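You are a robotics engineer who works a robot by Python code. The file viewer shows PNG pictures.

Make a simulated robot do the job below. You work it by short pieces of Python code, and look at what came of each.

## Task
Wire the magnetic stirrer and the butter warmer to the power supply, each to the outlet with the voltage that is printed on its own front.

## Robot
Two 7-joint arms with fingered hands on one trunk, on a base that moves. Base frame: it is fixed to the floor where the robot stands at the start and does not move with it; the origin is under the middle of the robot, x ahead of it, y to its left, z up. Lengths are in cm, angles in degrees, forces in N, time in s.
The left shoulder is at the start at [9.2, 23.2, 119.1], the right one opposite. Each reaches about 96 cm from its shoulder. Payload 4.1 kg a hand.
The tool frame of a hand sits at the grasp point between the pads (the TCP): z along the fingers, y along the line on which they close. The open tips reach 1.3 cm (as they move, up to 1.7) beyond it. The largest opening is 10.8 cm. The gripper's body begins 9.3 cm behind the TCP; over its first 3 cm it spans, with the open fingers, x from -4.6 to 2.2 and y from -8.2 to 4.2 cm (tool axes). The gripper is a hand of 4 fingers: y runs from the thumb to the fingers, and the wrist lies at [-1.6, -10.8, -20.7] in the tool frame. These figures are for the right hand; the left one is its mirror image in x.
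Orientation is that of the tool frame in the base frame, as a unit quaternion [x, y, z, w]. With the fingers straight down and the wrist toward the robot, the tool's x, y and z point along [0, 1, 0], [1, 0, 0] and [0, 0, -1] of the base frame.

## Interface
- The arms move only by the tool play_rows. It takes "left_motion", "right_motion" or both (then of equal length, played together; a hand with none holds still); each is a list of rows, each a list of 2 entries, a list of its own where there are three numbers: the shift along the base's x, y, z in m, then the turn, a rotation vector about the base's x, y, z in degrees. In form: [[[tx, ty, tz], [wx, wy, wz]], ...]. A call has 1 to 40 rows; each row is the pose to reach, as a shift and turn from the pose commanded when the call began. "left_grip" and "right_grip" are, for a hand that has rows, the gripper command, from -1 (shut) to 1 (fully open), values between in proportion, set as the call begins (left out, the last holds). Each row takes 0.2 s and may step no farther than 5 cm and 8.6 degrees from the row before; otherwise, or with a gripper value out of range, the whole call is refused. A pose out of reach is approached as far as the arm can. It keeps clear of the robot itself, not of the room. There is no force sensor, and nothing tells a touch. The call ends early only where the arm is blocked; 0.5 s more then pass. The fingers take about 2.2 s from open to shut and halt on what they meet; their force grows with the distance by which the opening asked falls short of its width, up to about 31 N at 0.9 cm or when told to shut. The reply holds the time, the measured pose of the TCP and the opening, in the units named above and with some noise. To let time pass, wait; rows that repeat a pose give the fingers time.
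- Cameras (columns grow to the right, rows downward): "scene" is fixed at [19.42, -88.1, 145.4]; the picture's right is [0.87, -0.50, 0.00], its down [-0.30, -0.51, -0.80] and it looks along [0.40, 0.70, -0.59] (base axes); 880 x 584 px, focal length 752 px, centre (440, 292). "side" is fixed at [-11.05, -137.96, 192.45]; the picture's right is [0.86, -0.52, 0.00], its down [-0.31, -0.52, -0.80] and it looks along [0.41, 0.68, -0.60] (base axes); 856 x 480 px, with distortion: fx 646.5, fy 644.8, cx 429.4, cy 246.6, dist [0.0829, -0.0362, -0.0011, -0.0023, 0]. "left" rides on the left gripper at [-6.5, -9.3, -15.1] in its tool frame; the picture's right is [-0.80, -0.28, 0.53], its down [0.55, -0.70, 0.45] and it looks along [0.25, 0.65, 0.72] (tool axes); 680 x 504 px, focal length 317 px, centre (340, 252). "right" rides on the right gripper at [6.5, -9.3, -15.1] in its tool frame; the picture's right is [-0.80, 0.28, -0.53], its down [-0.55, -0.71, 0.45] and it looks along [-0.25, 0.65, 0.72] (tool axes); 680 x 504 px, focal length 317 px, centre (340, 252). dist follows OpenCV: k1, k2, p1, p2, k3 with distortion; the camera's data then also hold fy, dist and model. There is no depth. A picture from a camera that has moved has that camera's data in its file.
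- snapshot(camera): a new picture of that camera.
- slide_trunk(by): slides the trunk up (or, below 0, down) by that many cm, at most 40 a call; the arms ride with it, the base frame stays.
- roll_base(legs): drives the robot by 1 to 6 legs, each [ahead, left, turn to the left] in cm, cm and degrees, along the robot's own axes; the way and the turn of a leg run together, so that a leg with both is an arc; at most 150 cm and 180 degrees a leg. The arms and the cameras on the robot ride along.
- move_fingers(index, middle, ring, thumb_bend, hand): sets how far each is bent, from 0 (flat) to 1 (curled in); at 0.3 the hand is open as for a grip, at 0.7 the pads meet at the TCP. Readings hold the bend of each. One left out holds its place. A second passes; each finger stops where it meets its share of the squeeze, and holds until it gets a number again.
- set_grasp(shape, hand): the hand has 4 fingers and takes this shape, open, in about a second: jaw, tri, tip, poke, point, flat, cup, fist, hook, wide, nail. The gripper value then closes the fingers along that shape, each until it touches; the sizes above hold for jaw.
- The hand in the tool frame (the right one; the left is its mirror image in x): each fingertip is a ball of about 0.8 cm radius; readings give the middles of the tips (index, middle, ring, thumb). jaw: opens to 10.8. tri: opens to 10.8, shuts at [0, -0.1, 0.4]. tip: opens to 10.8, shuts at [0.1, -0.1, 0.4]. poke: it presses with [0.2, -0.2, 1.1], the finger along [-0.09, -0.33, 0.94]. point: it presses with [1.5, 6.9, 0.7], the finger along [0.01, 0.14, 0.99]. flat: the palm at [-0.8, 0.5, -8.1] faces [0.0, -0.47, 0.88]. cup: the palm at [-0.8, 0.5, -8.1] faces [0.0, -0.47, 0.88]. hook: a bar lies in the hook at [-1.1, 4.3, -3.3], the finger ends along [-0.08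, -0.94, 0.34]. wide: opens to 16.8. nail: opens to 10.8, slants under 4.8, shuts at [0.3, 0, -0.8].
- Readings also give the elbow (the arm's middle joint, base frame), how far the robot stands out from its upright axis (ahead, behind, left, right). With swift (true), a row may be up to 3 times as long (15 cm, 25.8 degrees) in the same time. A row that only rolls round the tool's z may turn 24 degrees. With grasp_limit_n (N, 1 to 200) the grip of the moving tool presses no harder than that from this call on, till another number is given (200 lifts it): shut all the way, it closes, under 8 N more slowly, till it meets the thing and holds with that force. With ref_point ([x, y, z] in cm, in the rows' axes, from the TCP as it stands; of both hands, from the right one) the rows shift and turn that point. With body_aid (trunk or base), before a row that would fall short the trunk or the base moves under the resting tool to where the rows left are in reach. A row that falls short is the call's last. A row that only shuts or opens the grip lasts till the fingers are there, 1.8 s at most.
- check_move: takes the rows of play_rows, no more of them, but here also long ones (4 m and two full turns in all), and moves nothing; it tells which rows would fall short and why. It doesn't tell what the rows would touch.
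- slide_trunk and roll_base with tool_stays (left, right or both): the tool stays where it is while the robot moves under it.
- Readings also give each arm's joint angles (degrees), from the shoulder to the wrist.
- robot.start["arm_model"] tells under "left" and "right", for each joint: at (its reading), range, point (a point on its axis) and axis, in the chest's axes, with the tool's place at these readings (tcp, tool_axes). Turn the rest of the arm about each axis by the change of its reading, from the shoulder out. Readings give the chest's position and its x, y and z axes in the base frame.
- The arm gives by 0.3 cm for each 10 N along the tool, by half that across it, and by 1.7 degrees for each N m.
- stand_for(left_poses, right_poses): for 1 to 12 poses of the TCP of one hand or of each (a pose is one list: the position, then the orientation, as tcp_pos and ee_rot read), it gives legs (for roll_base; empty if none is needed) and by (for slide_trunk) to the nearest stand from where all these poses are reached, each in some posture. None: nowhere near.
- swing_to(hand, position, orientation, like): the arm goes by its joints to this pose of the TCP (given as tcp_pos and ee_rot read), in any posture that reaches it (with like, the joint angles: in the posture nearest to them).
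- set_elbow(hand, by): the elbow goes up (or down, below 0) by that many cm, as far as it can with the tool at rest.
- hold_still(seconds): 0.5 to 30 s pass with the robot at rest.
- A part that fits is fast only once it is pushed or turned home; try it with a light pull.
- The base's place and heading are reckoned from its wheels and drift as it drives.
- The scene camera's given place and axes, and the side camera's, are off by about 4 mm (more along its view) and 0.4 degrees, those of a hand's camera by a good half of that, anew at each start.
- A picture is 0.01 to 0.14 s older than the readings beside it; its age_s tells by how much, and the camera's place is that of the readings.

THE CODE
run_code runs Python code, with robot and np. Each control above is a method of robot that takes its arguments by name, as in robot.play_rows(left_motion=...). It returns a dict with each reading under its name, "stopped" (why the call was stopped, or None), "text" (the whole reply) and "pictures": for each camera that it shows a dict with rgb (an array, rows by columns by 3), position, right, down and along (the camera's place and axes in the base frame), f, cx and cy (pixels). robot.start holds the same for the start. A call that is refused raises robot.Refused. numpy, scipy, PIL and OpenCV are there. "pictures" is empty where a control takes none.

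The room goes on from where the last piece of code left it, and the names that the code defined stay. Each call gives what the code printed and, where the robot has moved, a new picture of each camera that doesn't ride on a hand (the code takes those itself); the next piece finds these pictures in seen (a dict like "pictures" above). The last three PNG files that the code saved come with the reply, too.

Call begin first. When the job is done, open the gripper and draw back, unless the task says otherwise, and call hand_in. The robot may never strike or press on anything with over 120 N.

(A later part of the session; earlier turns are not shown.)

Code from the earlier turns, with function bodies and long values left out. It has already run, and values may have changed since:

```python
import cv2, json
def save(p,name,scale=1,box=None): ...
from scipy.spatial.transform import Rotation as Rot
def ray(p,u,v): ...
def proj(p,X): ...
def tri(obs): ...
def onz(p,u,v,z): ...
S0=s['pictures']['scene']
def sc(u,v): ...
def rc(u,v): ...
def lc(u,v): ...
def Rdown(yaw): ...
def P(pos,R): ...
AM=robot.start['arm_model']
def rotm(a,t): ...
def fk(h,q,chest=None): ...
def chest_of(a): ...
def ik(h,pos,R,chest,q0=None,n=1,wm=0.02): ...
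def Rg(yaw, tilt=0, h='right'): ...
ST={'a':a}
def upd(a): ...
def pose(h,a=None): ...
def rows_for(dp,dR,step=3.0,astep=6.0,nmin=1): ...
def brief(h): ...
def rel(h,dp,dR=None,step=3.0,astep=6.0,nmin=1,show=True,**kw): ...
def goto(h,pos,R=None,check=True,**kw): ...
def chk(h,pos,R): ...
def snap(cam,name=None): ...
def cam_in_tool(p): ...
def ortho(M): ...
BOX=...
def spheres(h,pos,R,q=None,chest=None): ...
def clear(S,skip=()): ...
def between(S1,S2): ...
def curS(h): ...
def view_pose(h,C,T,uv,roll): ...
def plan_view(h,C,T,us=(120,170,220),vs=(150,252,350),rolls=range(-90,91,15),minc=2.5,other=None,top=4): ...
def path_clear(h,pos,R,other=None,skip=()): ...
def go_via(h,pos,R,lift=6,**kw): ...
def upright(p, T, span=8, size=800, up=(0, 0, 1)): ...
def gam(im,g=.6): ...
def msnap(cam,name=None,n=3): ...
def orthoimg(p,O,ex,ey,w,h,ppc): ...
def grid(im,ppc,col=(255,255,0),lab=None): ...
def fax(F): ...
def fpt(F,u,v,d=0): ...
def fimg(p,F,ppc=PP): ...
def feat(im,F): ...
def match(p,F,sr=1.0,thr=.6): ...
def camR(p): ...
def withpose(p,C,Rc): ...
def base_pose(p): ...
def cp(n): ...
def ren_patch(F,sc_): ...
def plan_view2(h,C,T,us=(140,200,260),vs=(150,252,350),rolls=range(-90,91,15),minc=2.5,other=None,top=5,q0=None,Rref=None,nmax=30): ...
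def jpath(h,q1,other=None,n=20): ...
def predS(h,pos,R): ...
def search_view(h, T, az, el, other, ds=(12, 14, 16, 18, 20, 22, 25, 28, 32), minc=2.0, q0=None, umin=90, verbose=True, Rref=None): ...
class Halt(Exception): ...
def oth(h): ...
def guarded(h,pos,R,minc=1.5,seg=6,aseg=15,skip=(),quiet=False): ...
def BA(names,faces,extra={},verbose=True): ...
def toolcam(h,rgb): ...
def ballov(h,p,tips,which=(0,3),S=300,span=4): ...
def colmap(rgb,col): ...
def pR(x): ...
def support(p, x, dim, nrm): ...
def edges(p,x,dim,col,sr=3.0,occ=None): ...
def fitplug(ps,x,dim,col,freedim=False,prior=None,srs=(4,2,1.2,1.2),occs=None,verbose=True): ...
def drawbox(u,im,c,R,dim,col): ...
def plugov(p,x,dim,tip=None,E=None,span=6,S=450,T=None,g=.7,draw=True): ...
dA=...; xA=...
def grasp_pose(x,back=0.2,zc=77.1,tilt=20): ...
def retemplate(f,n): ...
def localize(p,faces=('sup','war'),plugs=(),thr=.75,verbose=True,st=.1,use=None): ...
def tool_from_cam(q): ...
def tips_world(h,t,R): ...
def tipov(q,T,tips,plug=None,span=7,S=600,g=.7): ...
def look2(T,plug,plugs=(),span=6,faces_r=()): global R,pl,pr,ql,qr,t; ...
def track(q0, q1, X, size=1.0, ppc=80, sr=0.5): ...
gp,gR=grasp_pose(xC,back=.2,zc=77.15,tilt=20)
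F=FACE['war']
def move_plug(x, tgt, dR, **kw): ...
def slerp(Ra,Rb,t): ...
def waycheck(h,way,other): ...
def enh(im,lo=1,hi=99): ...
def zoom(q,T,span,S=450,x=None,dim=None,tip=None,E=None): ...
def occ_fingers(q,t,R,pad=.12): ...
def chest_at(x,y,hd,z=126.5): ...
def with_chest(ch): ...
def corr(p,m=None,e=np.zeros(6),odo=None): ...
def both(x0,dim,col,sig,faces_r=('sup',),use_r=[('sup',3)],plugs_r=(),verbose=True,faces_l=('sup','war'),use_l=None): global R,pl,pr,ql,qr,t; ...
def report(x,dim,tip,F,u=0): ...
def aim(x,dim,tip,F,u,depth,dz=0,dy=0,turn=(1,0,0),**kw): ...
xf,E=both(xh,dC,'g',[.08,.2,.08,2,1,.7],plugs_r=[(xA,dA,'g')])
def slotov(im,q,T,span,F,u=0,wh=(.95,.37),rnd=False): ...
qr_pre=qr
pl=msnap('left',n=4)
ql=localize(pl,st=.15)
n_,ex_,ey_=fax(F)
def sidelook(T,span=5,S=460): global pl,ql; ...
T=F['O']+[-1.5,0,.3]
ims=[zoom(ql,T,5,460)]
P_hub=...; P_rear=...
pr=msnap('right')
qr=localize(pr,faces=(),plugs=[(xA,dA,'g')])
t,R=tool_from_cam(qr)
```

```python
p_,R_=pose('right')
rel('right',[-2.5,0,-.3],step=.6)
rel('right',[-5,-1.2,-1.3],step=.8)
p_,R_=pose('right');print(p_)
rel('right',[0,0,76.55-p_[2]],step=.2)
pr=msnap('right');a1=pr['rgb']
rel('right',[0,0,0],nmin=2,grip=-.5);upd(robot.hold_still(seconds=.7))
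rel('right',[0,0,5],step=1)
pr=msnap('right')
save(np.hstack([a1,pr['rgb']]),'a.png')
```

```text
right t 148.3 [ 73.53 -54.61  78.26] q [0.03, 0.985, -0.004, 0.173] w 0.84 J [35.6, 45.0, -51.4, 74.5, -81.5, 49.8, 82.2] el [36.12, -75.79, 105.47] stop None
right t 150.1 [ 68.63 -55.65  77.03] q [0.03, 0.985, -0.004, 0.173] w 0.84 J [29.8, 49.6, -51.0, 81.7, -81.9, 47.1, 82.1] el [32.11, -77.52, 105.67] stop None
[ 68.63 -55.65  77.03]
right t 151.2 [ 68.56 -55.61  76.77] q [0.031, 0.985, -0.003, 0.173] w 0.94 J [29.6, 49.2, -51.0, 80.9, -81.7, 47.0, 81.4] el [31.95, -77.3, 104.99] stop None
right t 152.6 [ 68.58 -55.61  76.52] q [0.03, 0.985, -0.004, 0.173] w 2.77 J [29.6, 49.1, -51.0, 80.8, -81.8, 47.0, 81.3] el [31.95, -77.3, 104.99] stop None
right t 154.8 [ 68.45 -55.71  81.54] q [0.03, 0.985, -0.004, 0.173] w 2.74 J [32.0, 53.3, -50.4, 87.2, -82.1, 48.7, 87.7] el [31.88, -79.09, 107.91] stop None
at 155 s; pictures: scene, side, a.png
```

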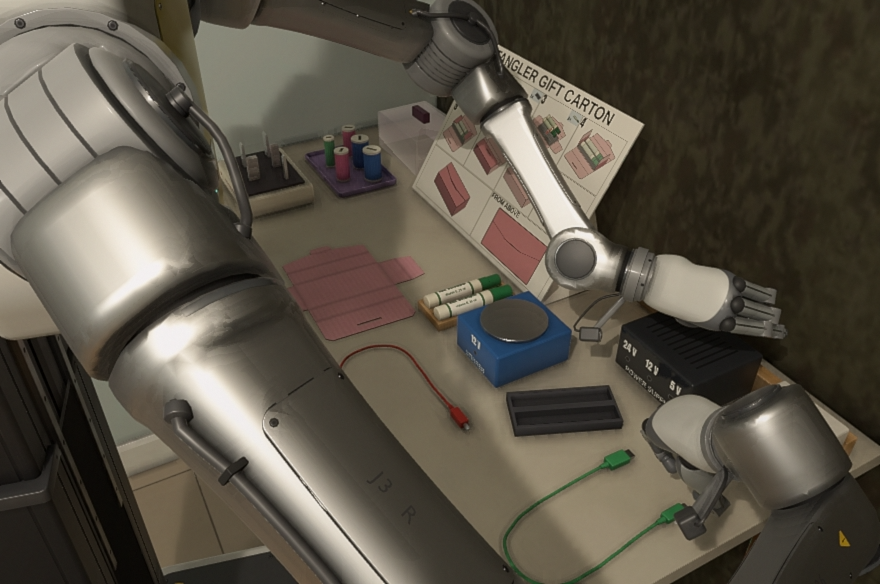

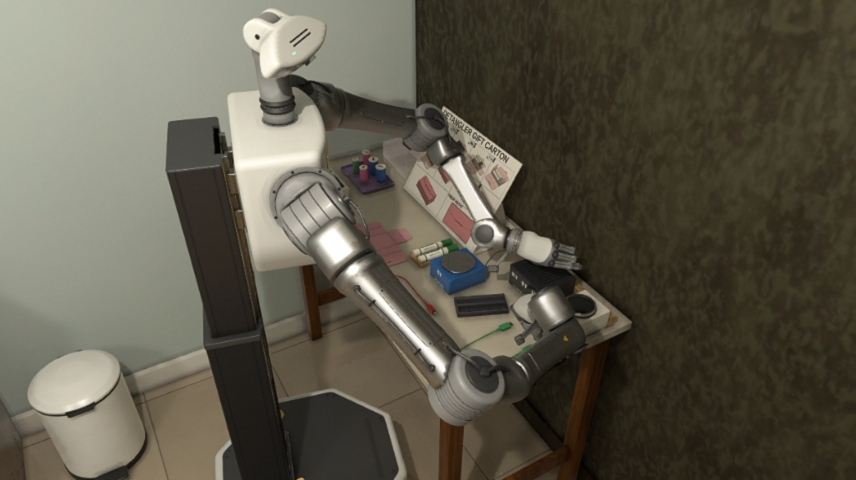

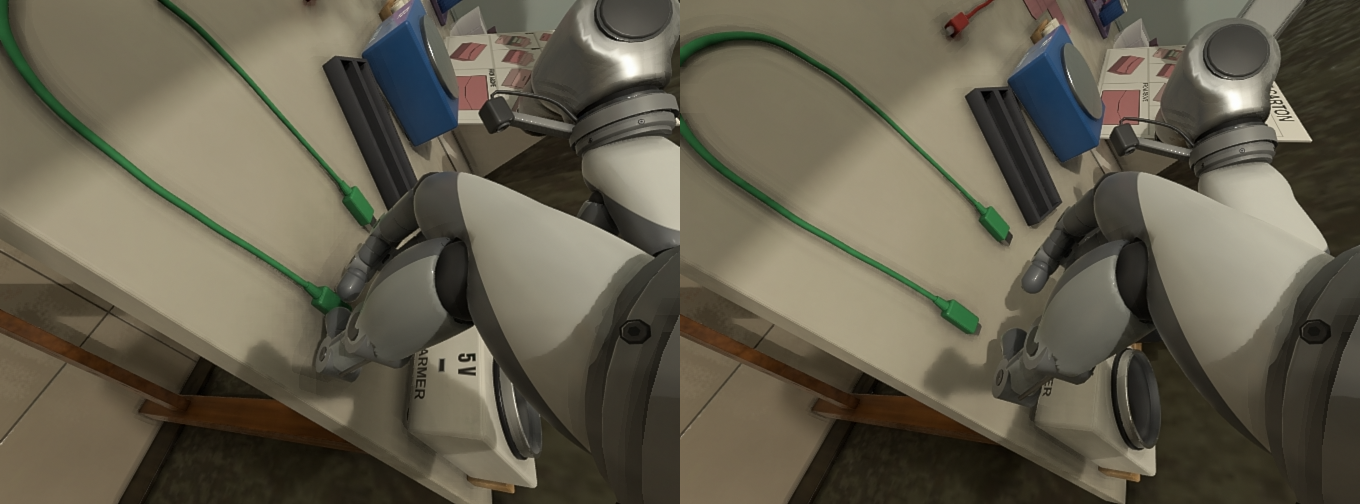

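```python
def o2w(px,py,z=78.2): return np.array([66+(315-py)/35,-38-(px-228)/35,z])
def ob(n,px,py): return (cp(n),*proj(cp(n),o2w(px,py)))
pts={'nearL':[ob('R1',106,483),ob('L1',990-910,487)],'nearR':[ob('R1',139,495),ob('L1',1020-910,501)],'farR':[ob('R1',312,99),ob('L1',1195-910,101)],'farL':[ob('R1',280,83),ob('L1',1162-910,87)]}
for k,o in pts.items(): print(k,*tri(o))
BOX['tray']=([58.5,-43.5,76],[73.8,-32,77.8])
RS=np.vstack([predS('right',np.array([68,-38,78.5]),Rg(66,20)),predS('right',np.array([68,-38,84]),Rg(66,20)),predS('right',np.array([67.6,-46.5,77]),Rg(83,20))]);VV={}
for az,el in [(24,30),(30,25),(20,35),(35,30)]:
    VV[az,el]=search_view('left',[68,-38,78],az,el,RS,ds=(18,20,23,26,30),umin=150)
```

```text
nearL [ 61.281 -33.979  77.575] [[-0.2, -0.1], [-0.2, 0.1]]
nearR [ 60.918 -34.882  77.496] [[-0.4, -0.3], [-0.5, 0.3]]
farR [ 72.525 -39.968  77.552] [[0.0, 0.0], [0.0, -0.0]]
farL [ 72.98  -39.024  77.523] [[-0.2, -0.1], [-0.2, 0.1]]
az 24 el 30 d 26 (540, 90) -15 ang 60 pos [ 64.8 -22.2  87.8] clear 3.7 ('stirrer', 1) 2.8 margin 28 [-10.   7. -51. 116. -66. -74.  23.] el [28.  2. 88.]
az 30 el 25 d 26 (540, 90) -15 ang 53 pos [ 65.8 -21.5  87. ] clear 2.6 ('stirrer', 1) 3.5 margin 27 [ -9.  15. -53. 117. -66. -67.  31.] el [30.  7. 89.]
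az 20 el 35 d 26 (540, 410) -90 ang 83 pos [ 65.9 -27.9  87.8] clear 2.4 ('stirrer', 2) 2.2 margin 35 [ -7.  18. -54. 109. -80. -60. 106.] el [31.  9. 89.]
az 35 el 30 d 26 (540, 90) -15 ang 49 pos [ 67.9 -21.8  87.8] clear 3.7 ('stirrer', 1) 2.8 margin 24 [ -5.  17. -52. 120. -54. -69.  21.] el [33.  7. 89.]
at 155 s; pictures: none, as the robot has not moved
```

```python
DIV0=np.array([61.1,-34.43,77.54]);DIVyaw=-23.5;DIVd=np.array([np.cos(np.radians(DIVyaw)),np.sin(np.radians(DIVyaw)),0])
v=VV[30,25];v_tray=(v[0]+[0,0,2],v[1]);pL,RL=pose('left')
way=[(np.array([84,-41,93.]),slerp(RL,v[1],.15)),(np.array([72,-28,92.]),slerp(RL,v[1],.7)),v_tray]
waycheck('left',way,curS('right'))
for w in way: guarded('left',*w)
gp,gR=grasp_pose(xA,back=.1,zc=77.15,tilt=20)
guarded('right',gp+[0,0,4],gR)
pl=msnap('left','L6');pr=msnap('right')
save(np.hstack([pl['rgb'],pr['rgb']]),'a.png')
```

```text
[ 84. -41.  93.] (np.float64(3.1), 'stirrer', 18) 8.3 margin 47
[ 72. -28.  92.] (np.float64(1.0), 'misc', 19) 10.7 margin 27
[ 65.8 -21.5  89. ] (np.float64(2.8), 'misc', 19) 17.2 margin 25
left t 156.5 [ 83.93 -41.07  93.18] q [0.847, 0.127, 0.473, 0.205] w 2.16 J [63.9, 37.1, -103.4, 95.2, -45.9, -55.6, 81.1] el [69.56, 3.74, 114.29] stop None
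  min clearance 3.8 now (np.float64(6.0), 'stirrer', 18) 10.5
Traceback (most recent call last):
  File "code63", line 6, in <module>
    for w in way: guarded('left',*w)
                  ~~~~~~~^^^^^^^^^^^
  File "code27", line 11, in guarded
    if c[0]<minc-1 or b[0]<minc-1: raise Halt(f'predicted {i}/{n} {c} {b}')
                                   ^^^^^^^^^^^^^^^^^^^^^^^^^^^^^^^^^^^^^^^^
Halt: predicted 3/3 (np.float64(-0.1), 'misc', 19) (np.float64(16.4), (np.int64(7), np.int64(10)))
at 158 s; pictures: scene, side
```

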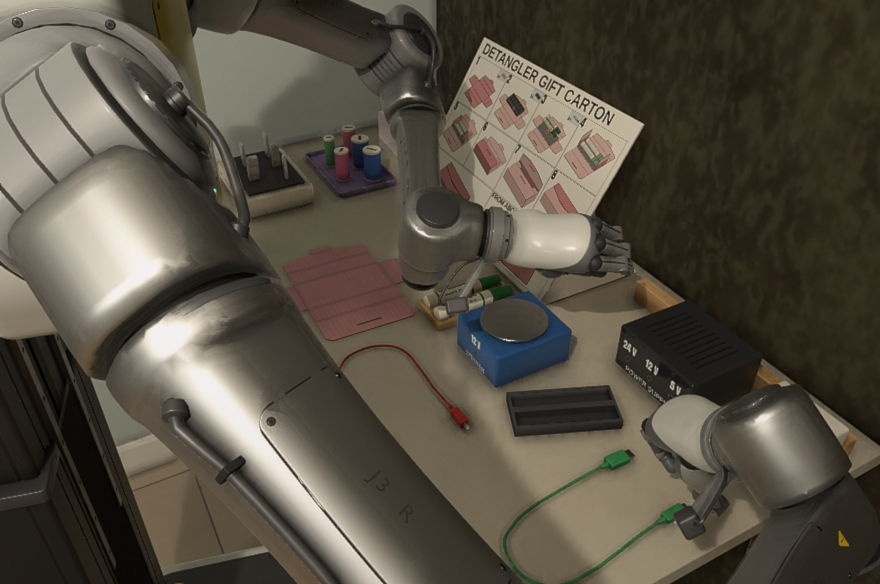

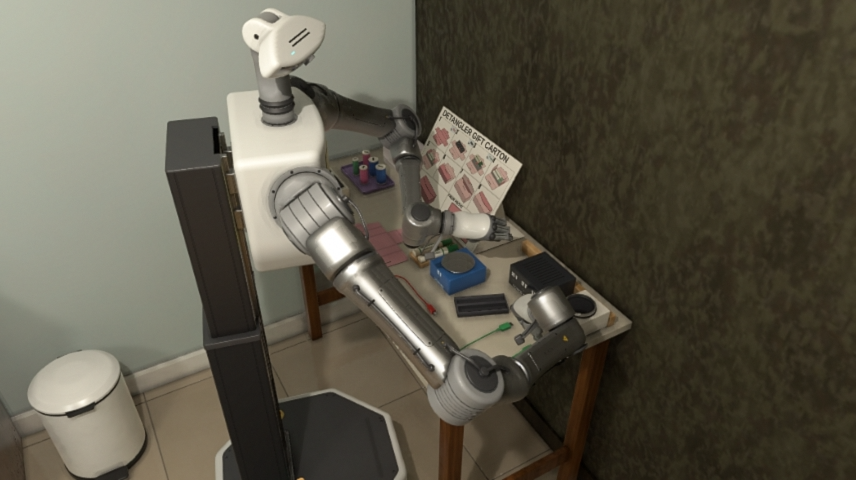

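```python
print([onz(S0,*uv,76.2).round(1) for uv in[(250,218),(314,203),(345,196),(396,184)]]);brief('left')
def ik0(h,pos,R,chest,q0):
    rg=np.array(AM[h]['range']);mid=rg.mean(1);half=(rg[:,1]-rg[:,0])/2;q=np.array(q0,float);Rm=R.as_matrix()
    for it in range(30):
        p,Rt,pts,ax=fk(h,q,chest);e=np.r_[pos-p,20*Rot.from_matrix(Rm@Rt.T).as_rotvec()]
        if np.linalg.norm(e)<.02: break
        J=np.vstack([np.cross(ax,p-pts).T,20*ax.T]);W=np.diag(np.clip(1-np.abs((q-mid)/half)**8,.02,1))
        dq=W@J.T@np.linalg.solve(J@W@J.T+.5*np.eye(6),e);dq*=min(1,.15/np.abs(dq).max());q=np.clip(q+np.degrees(dq),rg[:,0],rg[:,1])
    return q if np.linalg.norm(e)<.3 else None
def predS(h,pos,R):
    q=ik0(h,np.array(pos,float),R,chest_of(ST['a']),ST['a'][h+'_joint angles'])
    return spheres(h,np.array(pos,float),R,q)
def waycheck(h,way,other):
    p0,R0_=pose(h);q=ST['a'][h+'_joint angles'];ch=chest_of(ST['a']);rg=np.array(AM[h]['range'])
    for p1,R1 in way:
        w=(99,);b=99;mm=99
        for tt in np.linspace(0,1,7)[1:]:
            pp=p0+(p1-p0)*tt;RR=slerp(R0_,R1,tt);o=ik0(h,pp,RR,ch,q)
            if o is None: print('no ik',pp);continue
            q=o;mm=min(mm,np.minimum(q-rg[:,0],rg[:,1]-q).min());S=spheres(h,pp,RR,q);c=clear(S)
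            if c[0]<w[0]: w=c
            b=min(b,between(S,other)[0])
        print(p1.round(1),w,b,'margin',round(mm),np.round(q),'elbow',fk(h,q,ch)[2][3].round());p0,R0_=p1,R1
waycheck('left',way[1:],curS('right'))
```

```text
[array([47.8, 29.5, 76.2]), array([59.8, 28.8, 76.2]), array([65.8, 28.4, 76.2]), array([76.3, 27.8, 76.2])]
left t 158.2 [ 76.1  -32.36  92.28] q [0.836, 0.278, 0.456, 0.126] w 2.16 J [53.9, 38.2, -102.4, 114.4, -37.1, -84.6, 68.6] el [66.66, 6.74, 109.19] stop None
[ 72. -28.  92.] (np.float64(7.5), 'stirrer', 2) 13.7 margin 18 [  48.   37. -101.  120.  -36.  -97.   66.] elbow [ 64.   8. 106.]
[ 65.8 -21.5  89. ] (np.float64(4.6), 'stirrer', 1) 17.2 margin 2 [  35.   34.  -98.  124.  -41. -113.   63.] elbow [ 58.   9. 100.]
at 158 s; pictures: none, as the robot has not moved
```

```python
BOX['misc']=([44,26,76],[95,60,88])
for w in way[1:]: guarded('left',*w)
gp,gR=grasp_pose(xA,back=.1,zc=77.15,tilt=20)
guarded('right',gp+[0,0,4],gR)
pl=msnap('left','L6');pr=msnap('right')
save(np.hstack([pl['rgb'],pr['rgb']]),'a.png')
```

```text
left t 159.0 [ 72.18 -27.9   91.89] q [0.823, 0.346, 0.442, 0.086] w 2.16 J [48.3, 37.7, -101.7, 121.4, -36.8, -97.6, 65.8] el [64.14, 7.98, 106.47] stop None
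  min clearance 7.4 now (np.float64(7.4), 'stirrer', 2) 16.5
left t 160.6 [ 65.51 -21.64  89.06] q [0.786, 0.46, 0.413, 0.017] w 2.16 J [30.1, 33.4, -93.1, 123.5, -44.6, -110.1, 58.5] el [55.34, 9.9, 97.7] stop None
  min clearance 4.7 now (np.float64(4.7), 'stirrer', 1) 21.5
right t 162.3 [ 68.41 -46.62  80.58] q [0.059, 0.983, -0.009, 0.172] w 2.74 J [35.6, 47.4, -56.2, 93.2, -97.5, 43.2, 109.1] el [35.41, -76.43, 106.38] stop None
  min clearance 1.7 now (np.float64(1.7), 'tray', 0) 13.2
at 162 s; pictures: scene, side, a.png
```

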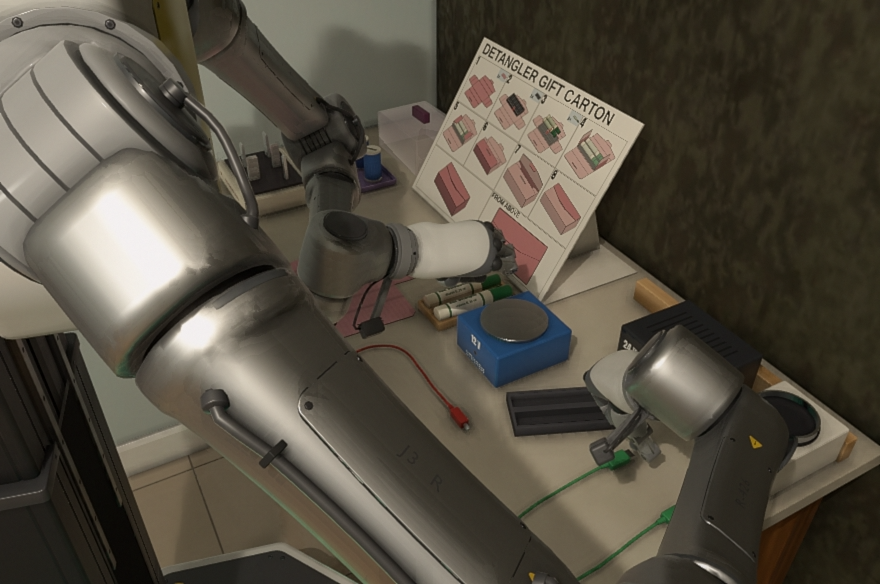

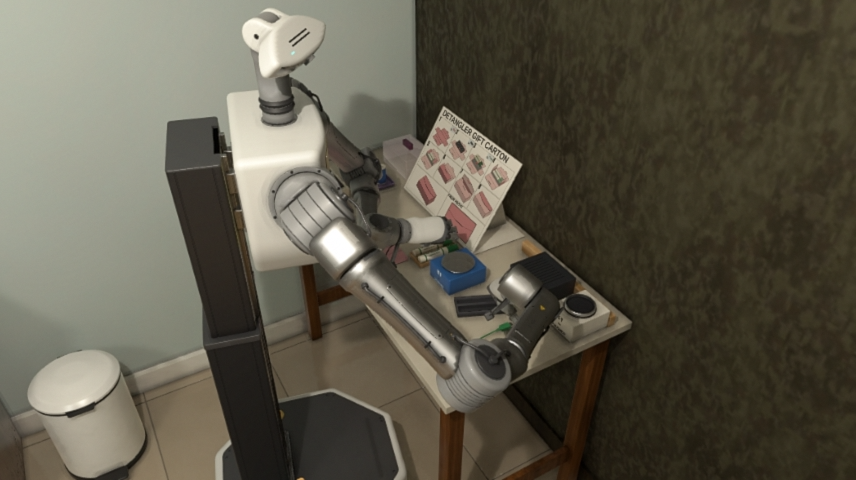

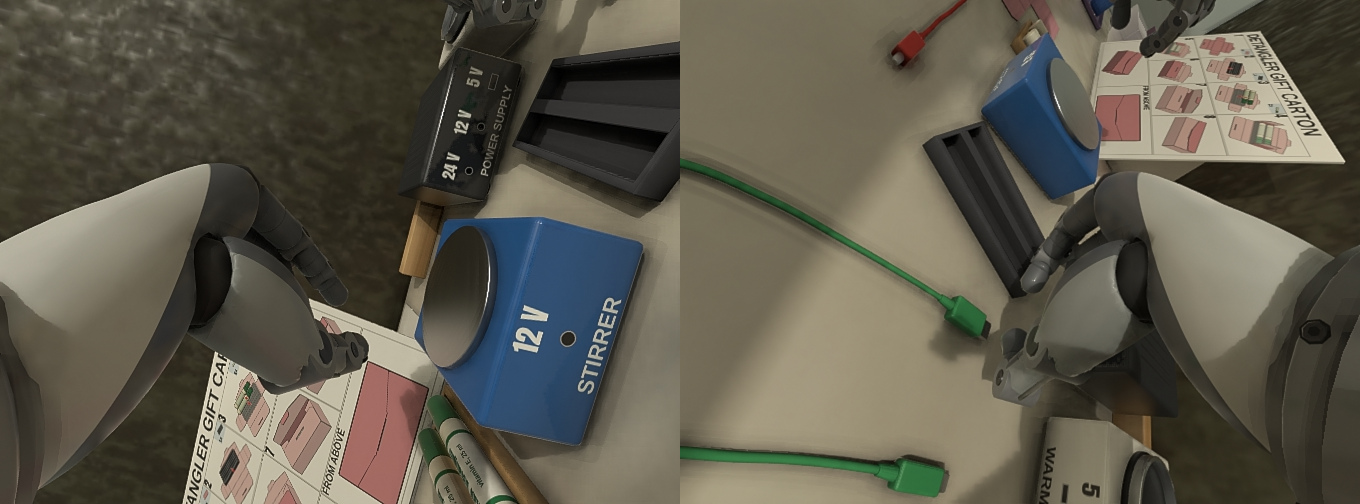

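```python
rel('right',[0,0,0],nmin=2,grip=-.54,show=False);upd(robot.hold_still(seconds=1))
def rlook(plugs,T=None,plug=None,span=7,faces=(),use=None):
    global pr,qr,t,R
    pr=msnap('right');qr=localize(pr,faces=faces,plugs=plugs,use=use);t,R=tool_from_cam(qr);tw=tips_world('right',t,R)[[0,3]]
    print('tcp cam',t,'read',pose('right')[0],'tips',np.array(ST['a']['right_fingertips'])[[0,3]].tolist(),'world',tw.round(2).tolist(),'w',ST['a']['right_width'])
    if T is not None: return tipov(qr,T,tw,plug,span,600)
i0=rlook([(xA,dA,'g')],xA[:3]+[0,0,2],(xA,dA),9)
rel('right',gp+[0,0,1.0]-t,gR*R.inv(),step=1.0)
i1=rlook([(xA,dA,'g')],xA[:3]+[0,1,.5],(xA,dA),11)
save(np.hstack([i0,i1]),'a.png');print(gp)
```

```text
right e [-0.097  0.035  0.017  0.007  0.011 -0.   ] [] [93]
tcp cam [ 68.294 -46.525  80.64 ] read [ 68.41 -46.64  80.57] tips [[0.21, 2.05, -0.85], [0.05, -2.11, -0.94]] world [[68.05, -44.43, 81.37], [67.68, -48.58, 81.5]] w 2.5
right t 165.1 [ 67.84 -46.5   77.18] q [0.059, 0.984, -0.009, 0.171] w 2.5 J [33.2, 45.5, -56.9, 89.6, -97.0, 41.1, 104.7] el [34.74, -75.83, 104.7] stop None
right e [-0.033  0.058 -0.052 -0.001  0.004  0.008] [] [79]
tcp cam [ 67.91  -46.473  77.288] read [ 67.84 -46.5   77.18] tips [[0.21, 2.05, -0.85], [0.05, -2.11, -0.94]] world [[67.67, -44.38, 78.02], [67.3, -48.53, 78.15]] w 2.5
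[ 67.974 -46.531  76.421]
at 165 s; pictures: scene, side, a.png
```

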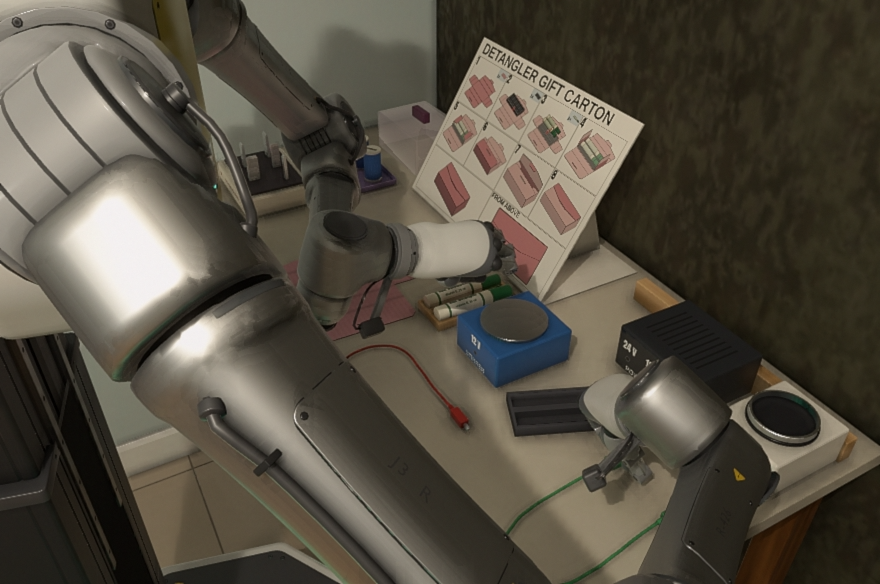

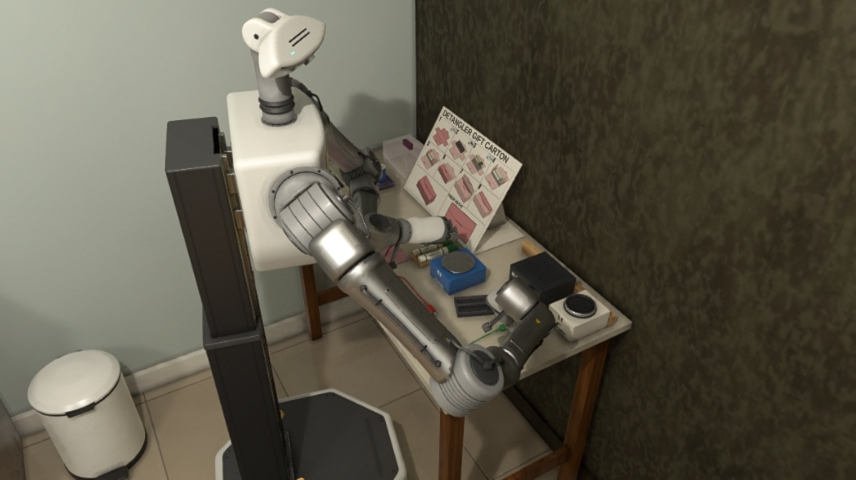

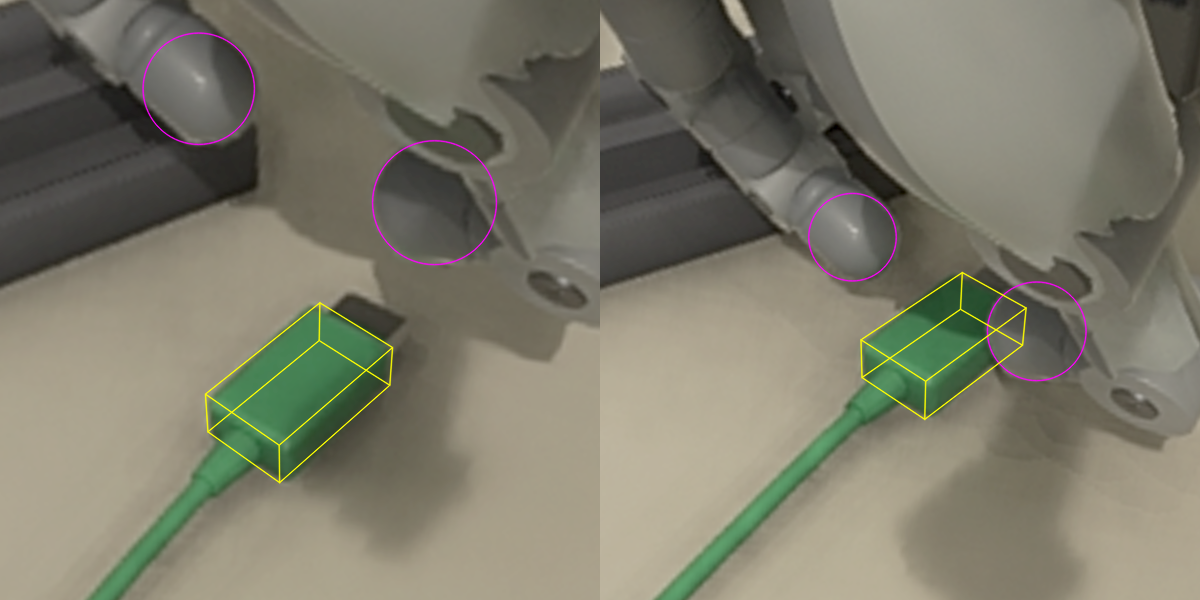

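```python
rel('right',[0.03,-.08,-1.08],step=.4)
i0=rlook([(xA,dA,'g')],xA[:3]+[0,0,.5],(xA,dA),7)
rel('right',[0,0,0],nmin=1,grip=-1,grasp_limit_n=5)
rel('right',[0,0,3.2],step=.8)
x1=xA.copy();x1[2]+=3.05
i1=rlook([],x1[:3]+[0,0,.5],(x1,dA),7)
save(np.hstack([i0,i1]),'a.png')
```

```text
right t 166.0 [ 68.01 -46.62  76.35] q [0.059, 0.984, -0.008, 0.171] w 2.52 J [32.6, 44.8, -57.0, 88.1, -96.4, 40.5, 103.0] el [34.62, -75.28, 104.26] stop None
right e [-0.036  0.054 -0.077 -0.002  0.008  0.006] [] [62]
tcp cam [ 67.962 -46.516  76.29 ] read [ 68.01 -46.62  76.35] tips [[0.2, 2.05, -0.78], [0.05, -2.11, -0.94]] world [[67.75, -44.43, 76.97], [67.35, -48.57, 77.15]] w 2.52
right t 167.1 [ 68.03 -46.62  76.35] q [0.059, 0.984, -0.008, 0.171] w 1.51 J [32.6, 44.8, -57.0, 88.1, -96.4, 40.5, 102.9] el [34.62, -75.28, 104.26] stop None
right t 168.3 [ 67.85 -46.64  79.38] q [0.059, 0.983, -0.009, 0.171] w 1.36 J [34.3, 47.1, -56.3, 92.4, -97.5, 42.4, 107.6] el [34.88, -76.26, 105.76] stop None
right e [0. 0. 0. 0. 0. 0.] [] []
tcp cam [ 67.939 -46.618  79.463] read [ 67.85 -46.64  79.38] tips [[0.27, 1.62, -0.73], [0.11, -1.38, -0.97]] world [[67.63, -44.95, 80.06], [67.35, -47.94, 80.33]] w 1.36
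at 168 s; pictures: scene, side, a.png
```

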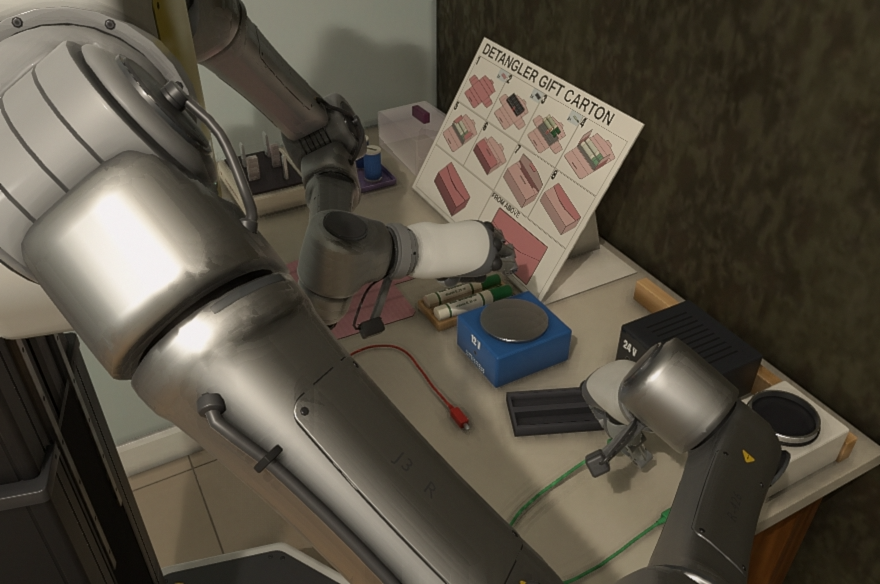

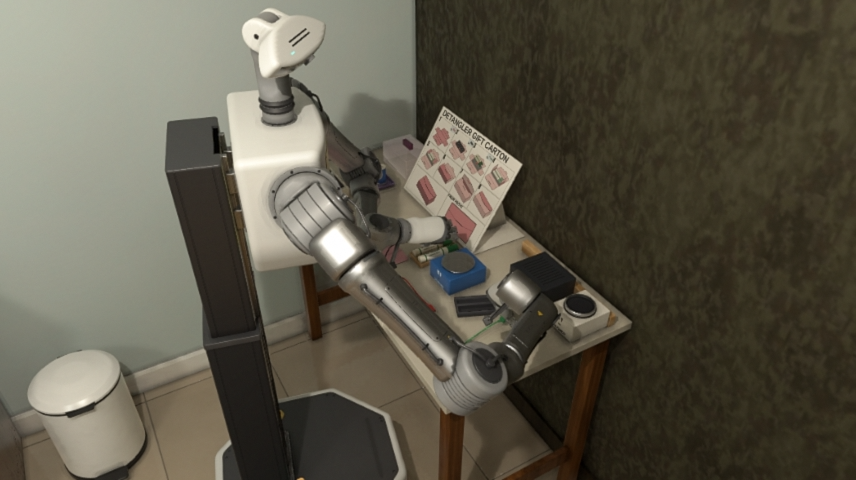

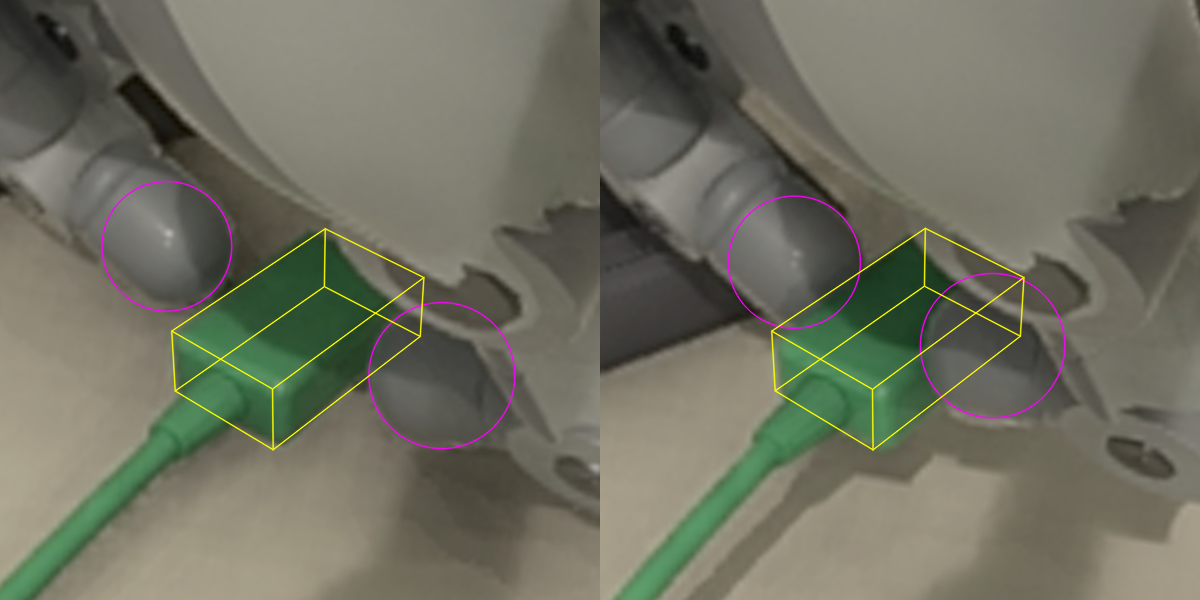

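```python
xh=x1.copy();xh[1]-=.05;xh[4:]=0
tg=DIV0+8.8*DIVd+[0,0,.45]
dR=Rot.from_euler('z',DIVyaw-xh[3],degrees=True)
S_=predS('right',pose('right')[0]+tg+[0,0,.9]-xh[:3],dR*pose('right')[1]);print(clear(S_,skip=('tray',)),between(S_,curS('left')))
move_plug(xh,tg+[0,0,1.5],dR,step=1.0,astep=3)
rel('right',[0,0,-.7],step=.4)
xh=np.r_[tg+[0,0,.8],DIVyaw,0,0]
def divov(im,q,T,span):
    U=upright(q,T,span,im.shape[0]);nn=np.cross([0,0,1],DIVd)
    for sg in(-.5,.5):
        a_,b_=proj(U,np.array([DIV0+sg*nn+3*DIVd,DIV0+sg*nn+12.7*DIVd]));cv2.line(im,tuple((a_*16).astype(int)),tuple((b_*16).astype(int)),(255,60,60),1,cv2.LINE_AA,4)
    return im
xf,E=both(xh,dA,'g',[.2,.2,.15,3,3,1],faces_r=(),faces_l=('sup',))
d=xf[:3]-DIV0;print('along',d@DIVd,'left',d@np.cross([0,0,1],DIVd),'gap',d[2]-.45)
save(np.hstack([divov(zoom(q,xf[:3],8,600,xf,dA,None,e),q,xf[:3],8) for q,e in zip((ql,qr),E)]),'a.png')
```

```text
(np.float64(1.1), 'table', 1) (np.float64(6.6), (np.int64(11), np.int64(5)))
right t 171.3 [ 69.4  -38.2   79.38] q [0.201, 0.964, -0.036, 0.169] w 1.36 J [34.8, 36.0, -53.9, 99.1, -131.4, 48.2, 149.4] el [38.32, -71.14, 101.69] stop None
right t 171.9 [ 69.46 -38.26  78.52] q [0.201, 0.964, -0.035, 0.168] w 1.36 J [34.3, 35.7, -54.1, 98.2, -131.5, 47.4, 148.7] el [38.0, -70.98, 101.62] stop None
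left e [-0.02  -0.008 -0.072 -0.013  0.008  0.001] [('sup', 0, 0.75, 0.3), ('sup', 4, 0.89, 0.0)] []
right e [0. 0. 0. 0. 0. 0.] [] []
x [ 69.125 -37.944  78.772 -18.711  -1.636   8.358] dim [2.715 1.544 0.901] n [39, 37] rms 0.31 sd [0.04 0.02 0.02 1.33 1.6  3.15]
along 8.760468243213632 left -0.022249505612400355 gap 0.7818682719852916
at 172 s; pictures: scene, side, a.png
```

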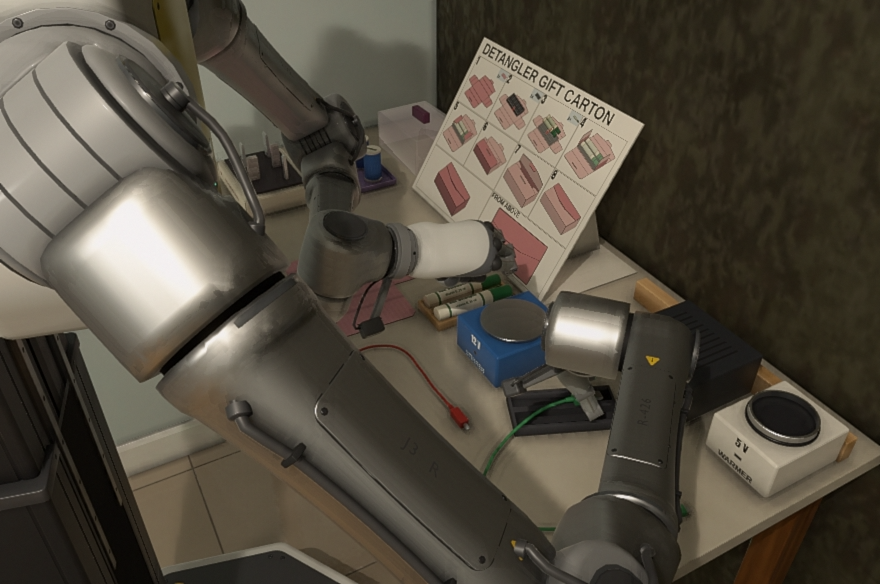

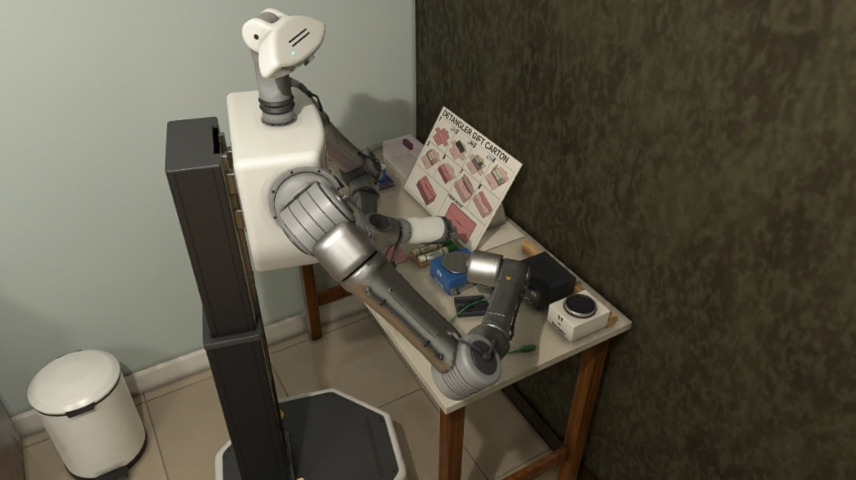

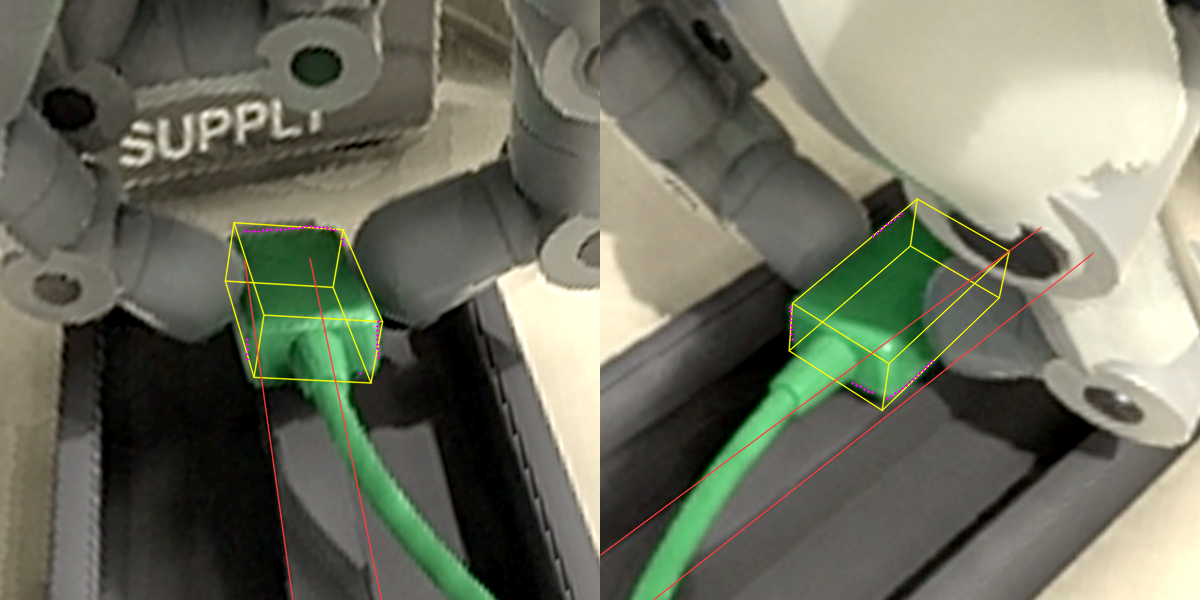

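```python
rel('right',[0,0,-.8],step=.2)
T=tg
i0=sidelook(T,7,450)
rel('right',[0,0,0],nmin=2,grip=-.62);upd(robot.hold_still(seconds=1.0))
i1=sidelook(T,7,450)
i2=rlook([],T,None,7)
save(np.hstack([i0,i1,cv2.resize(i2,(450,450))]),'a.png')
```

```text
right t 173.1 [ 69.38 -38.2   77.82] q [0.201, 0.964, -0.035, 0.168] w 1.36 J [33.8, 35.5, -54.3, 97.3, -131.7, 46.6, 148.1] el [37.67, -70.74, 101.14] stop None
right t 174.5 [ 69.38 -38.21  77.83] q [0.201, 0.964, -0.036, 0.169] w 1.96 J [33.8, 35.5, -54.3, 97.4, -131.7, 46.6, 148.1] el [37.67, -70.74, 101.14] stop None
right e [0. 0. 0. 0. 0. 0.] [] []
tcp cam [ 69.393 -38.158  77.915] read [ 69.38 -38.21  77.83] tips [[0.2, 1.83, -0.71], [0.01, -1.88, -0.88]] world [[69.73, -36.31, 78.52], [68.36, -39.76, 78.73]] w 1.95
at 176 s; pictures: scene, side, a.png
```

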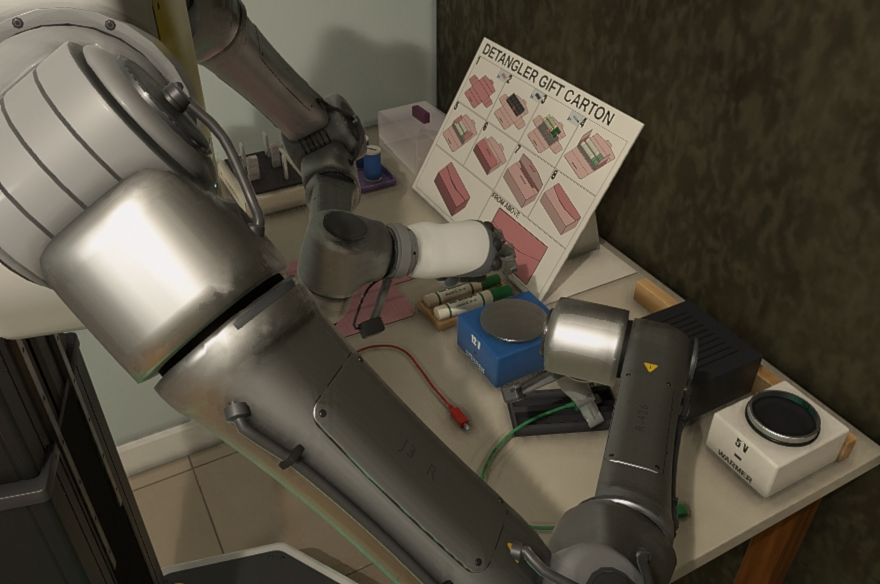

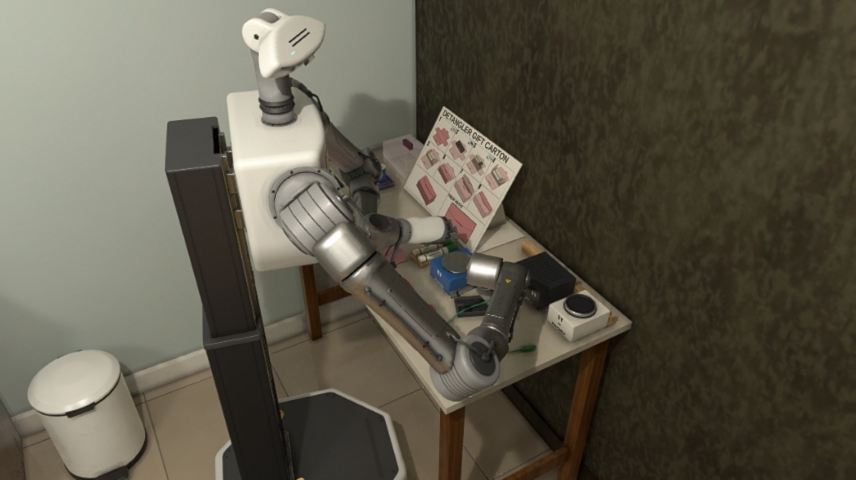

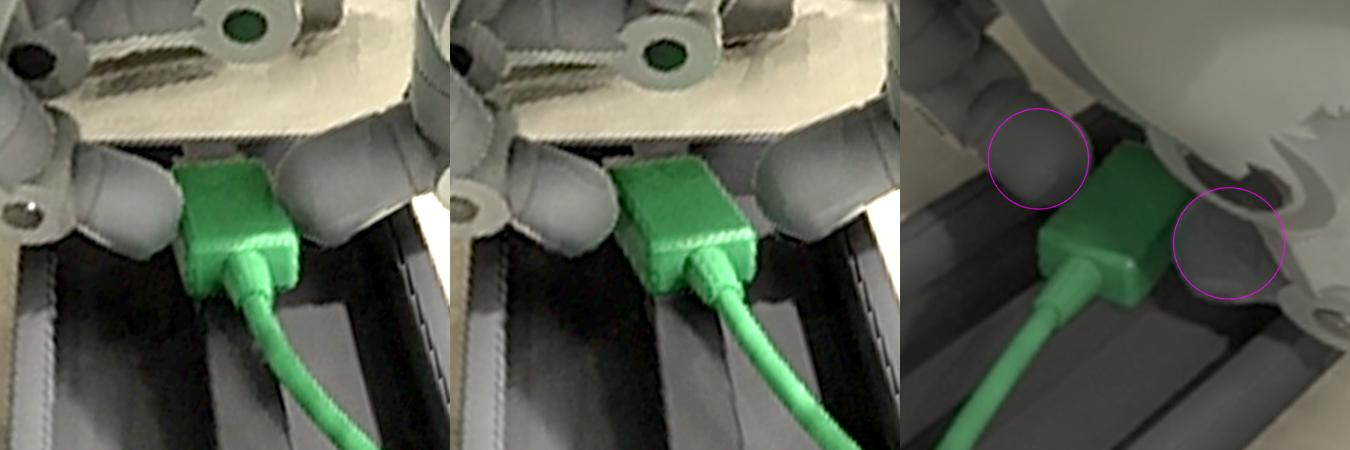

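```python
rel('right',[0,0,0],nmin=2,grip=-.5,show=False);upd(robot.hold_still(seconds=.7))
rel('right',[0,0,2],step=.5,show=False)
rel('right',[0,-1,4],Rot.from_euler('z',10,degrees=True),step=1.5)
upd(robot.set_grasp(shape='tip',hand='right'))
rel('right',[0,0,0],nmin=2,grip=-.56,show=False);upd(robot.hold_still(seconds=1.5))
xh=np.r_[tg,-10,0,0]
xf,E=both(xh,dA,'g',[.3,.3,.02,8,.5,.3],faces_r=(),faces_l=('sup',))
d=xf[:3]-DIV0;print('along',d@DIVd,'left',d@np.cross([0,0,1],DIVd),'gap',d[2]-.45,ST['a']['right_fingertips'],ST['a']['right_width'])
save(np.hstack([divov(zoom(q,xf[:3],7,600,xf,dA,[.9,1.2,.45],e),q,xf[:3],7) for q,e in zip((ql,qr),E)]),'a.png')
```

```text
right t 179.2 [ 69.3  -39.12  83.8 ] q [0.117, 0.978, -0.02, 0.172] w 2.5 J [39.3, 40.6, -55.0, 100.4, -117.0, 48.5, 136.8] el [39.43, -73.43, 105.22] stop None
left e [-0.019 -0.    -0.084 -0.064  0.016  0.018] [('sup', 0, 0.97, 0.1), ('sup', 1, 0.83, 0.2), ('sup', 2, 0.96, 0.1), ('sup', 3, 0.88, 0.1), ('sup', 4, 0.94, 0.1), ('sup', 5, 0.77, 0.3), ('sup', 6, 0.82, 0.4)] []
right e [0. 0. 0. 0. 0. 0.] [] []
x [ 69.24  -38.007  78.011  -8.733   0.948  -4.194] dim [2.715 1.544 0.901] n [75, 72] rms 0.28 sd [0.02 0.01 0.01 0.47 0.82 1.69]
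along 8.8907150496716 left -0.034383329409907404 gap 0.020827265485439728 [[-0.01, 1.85, 0.48], [-0.91, -0.45, -5.08], [-2.68, -0.71, -6.02], [-0.15, -2.07, 0.25]] 2.57
at 184 s; pictures: scene, side, a.png
```

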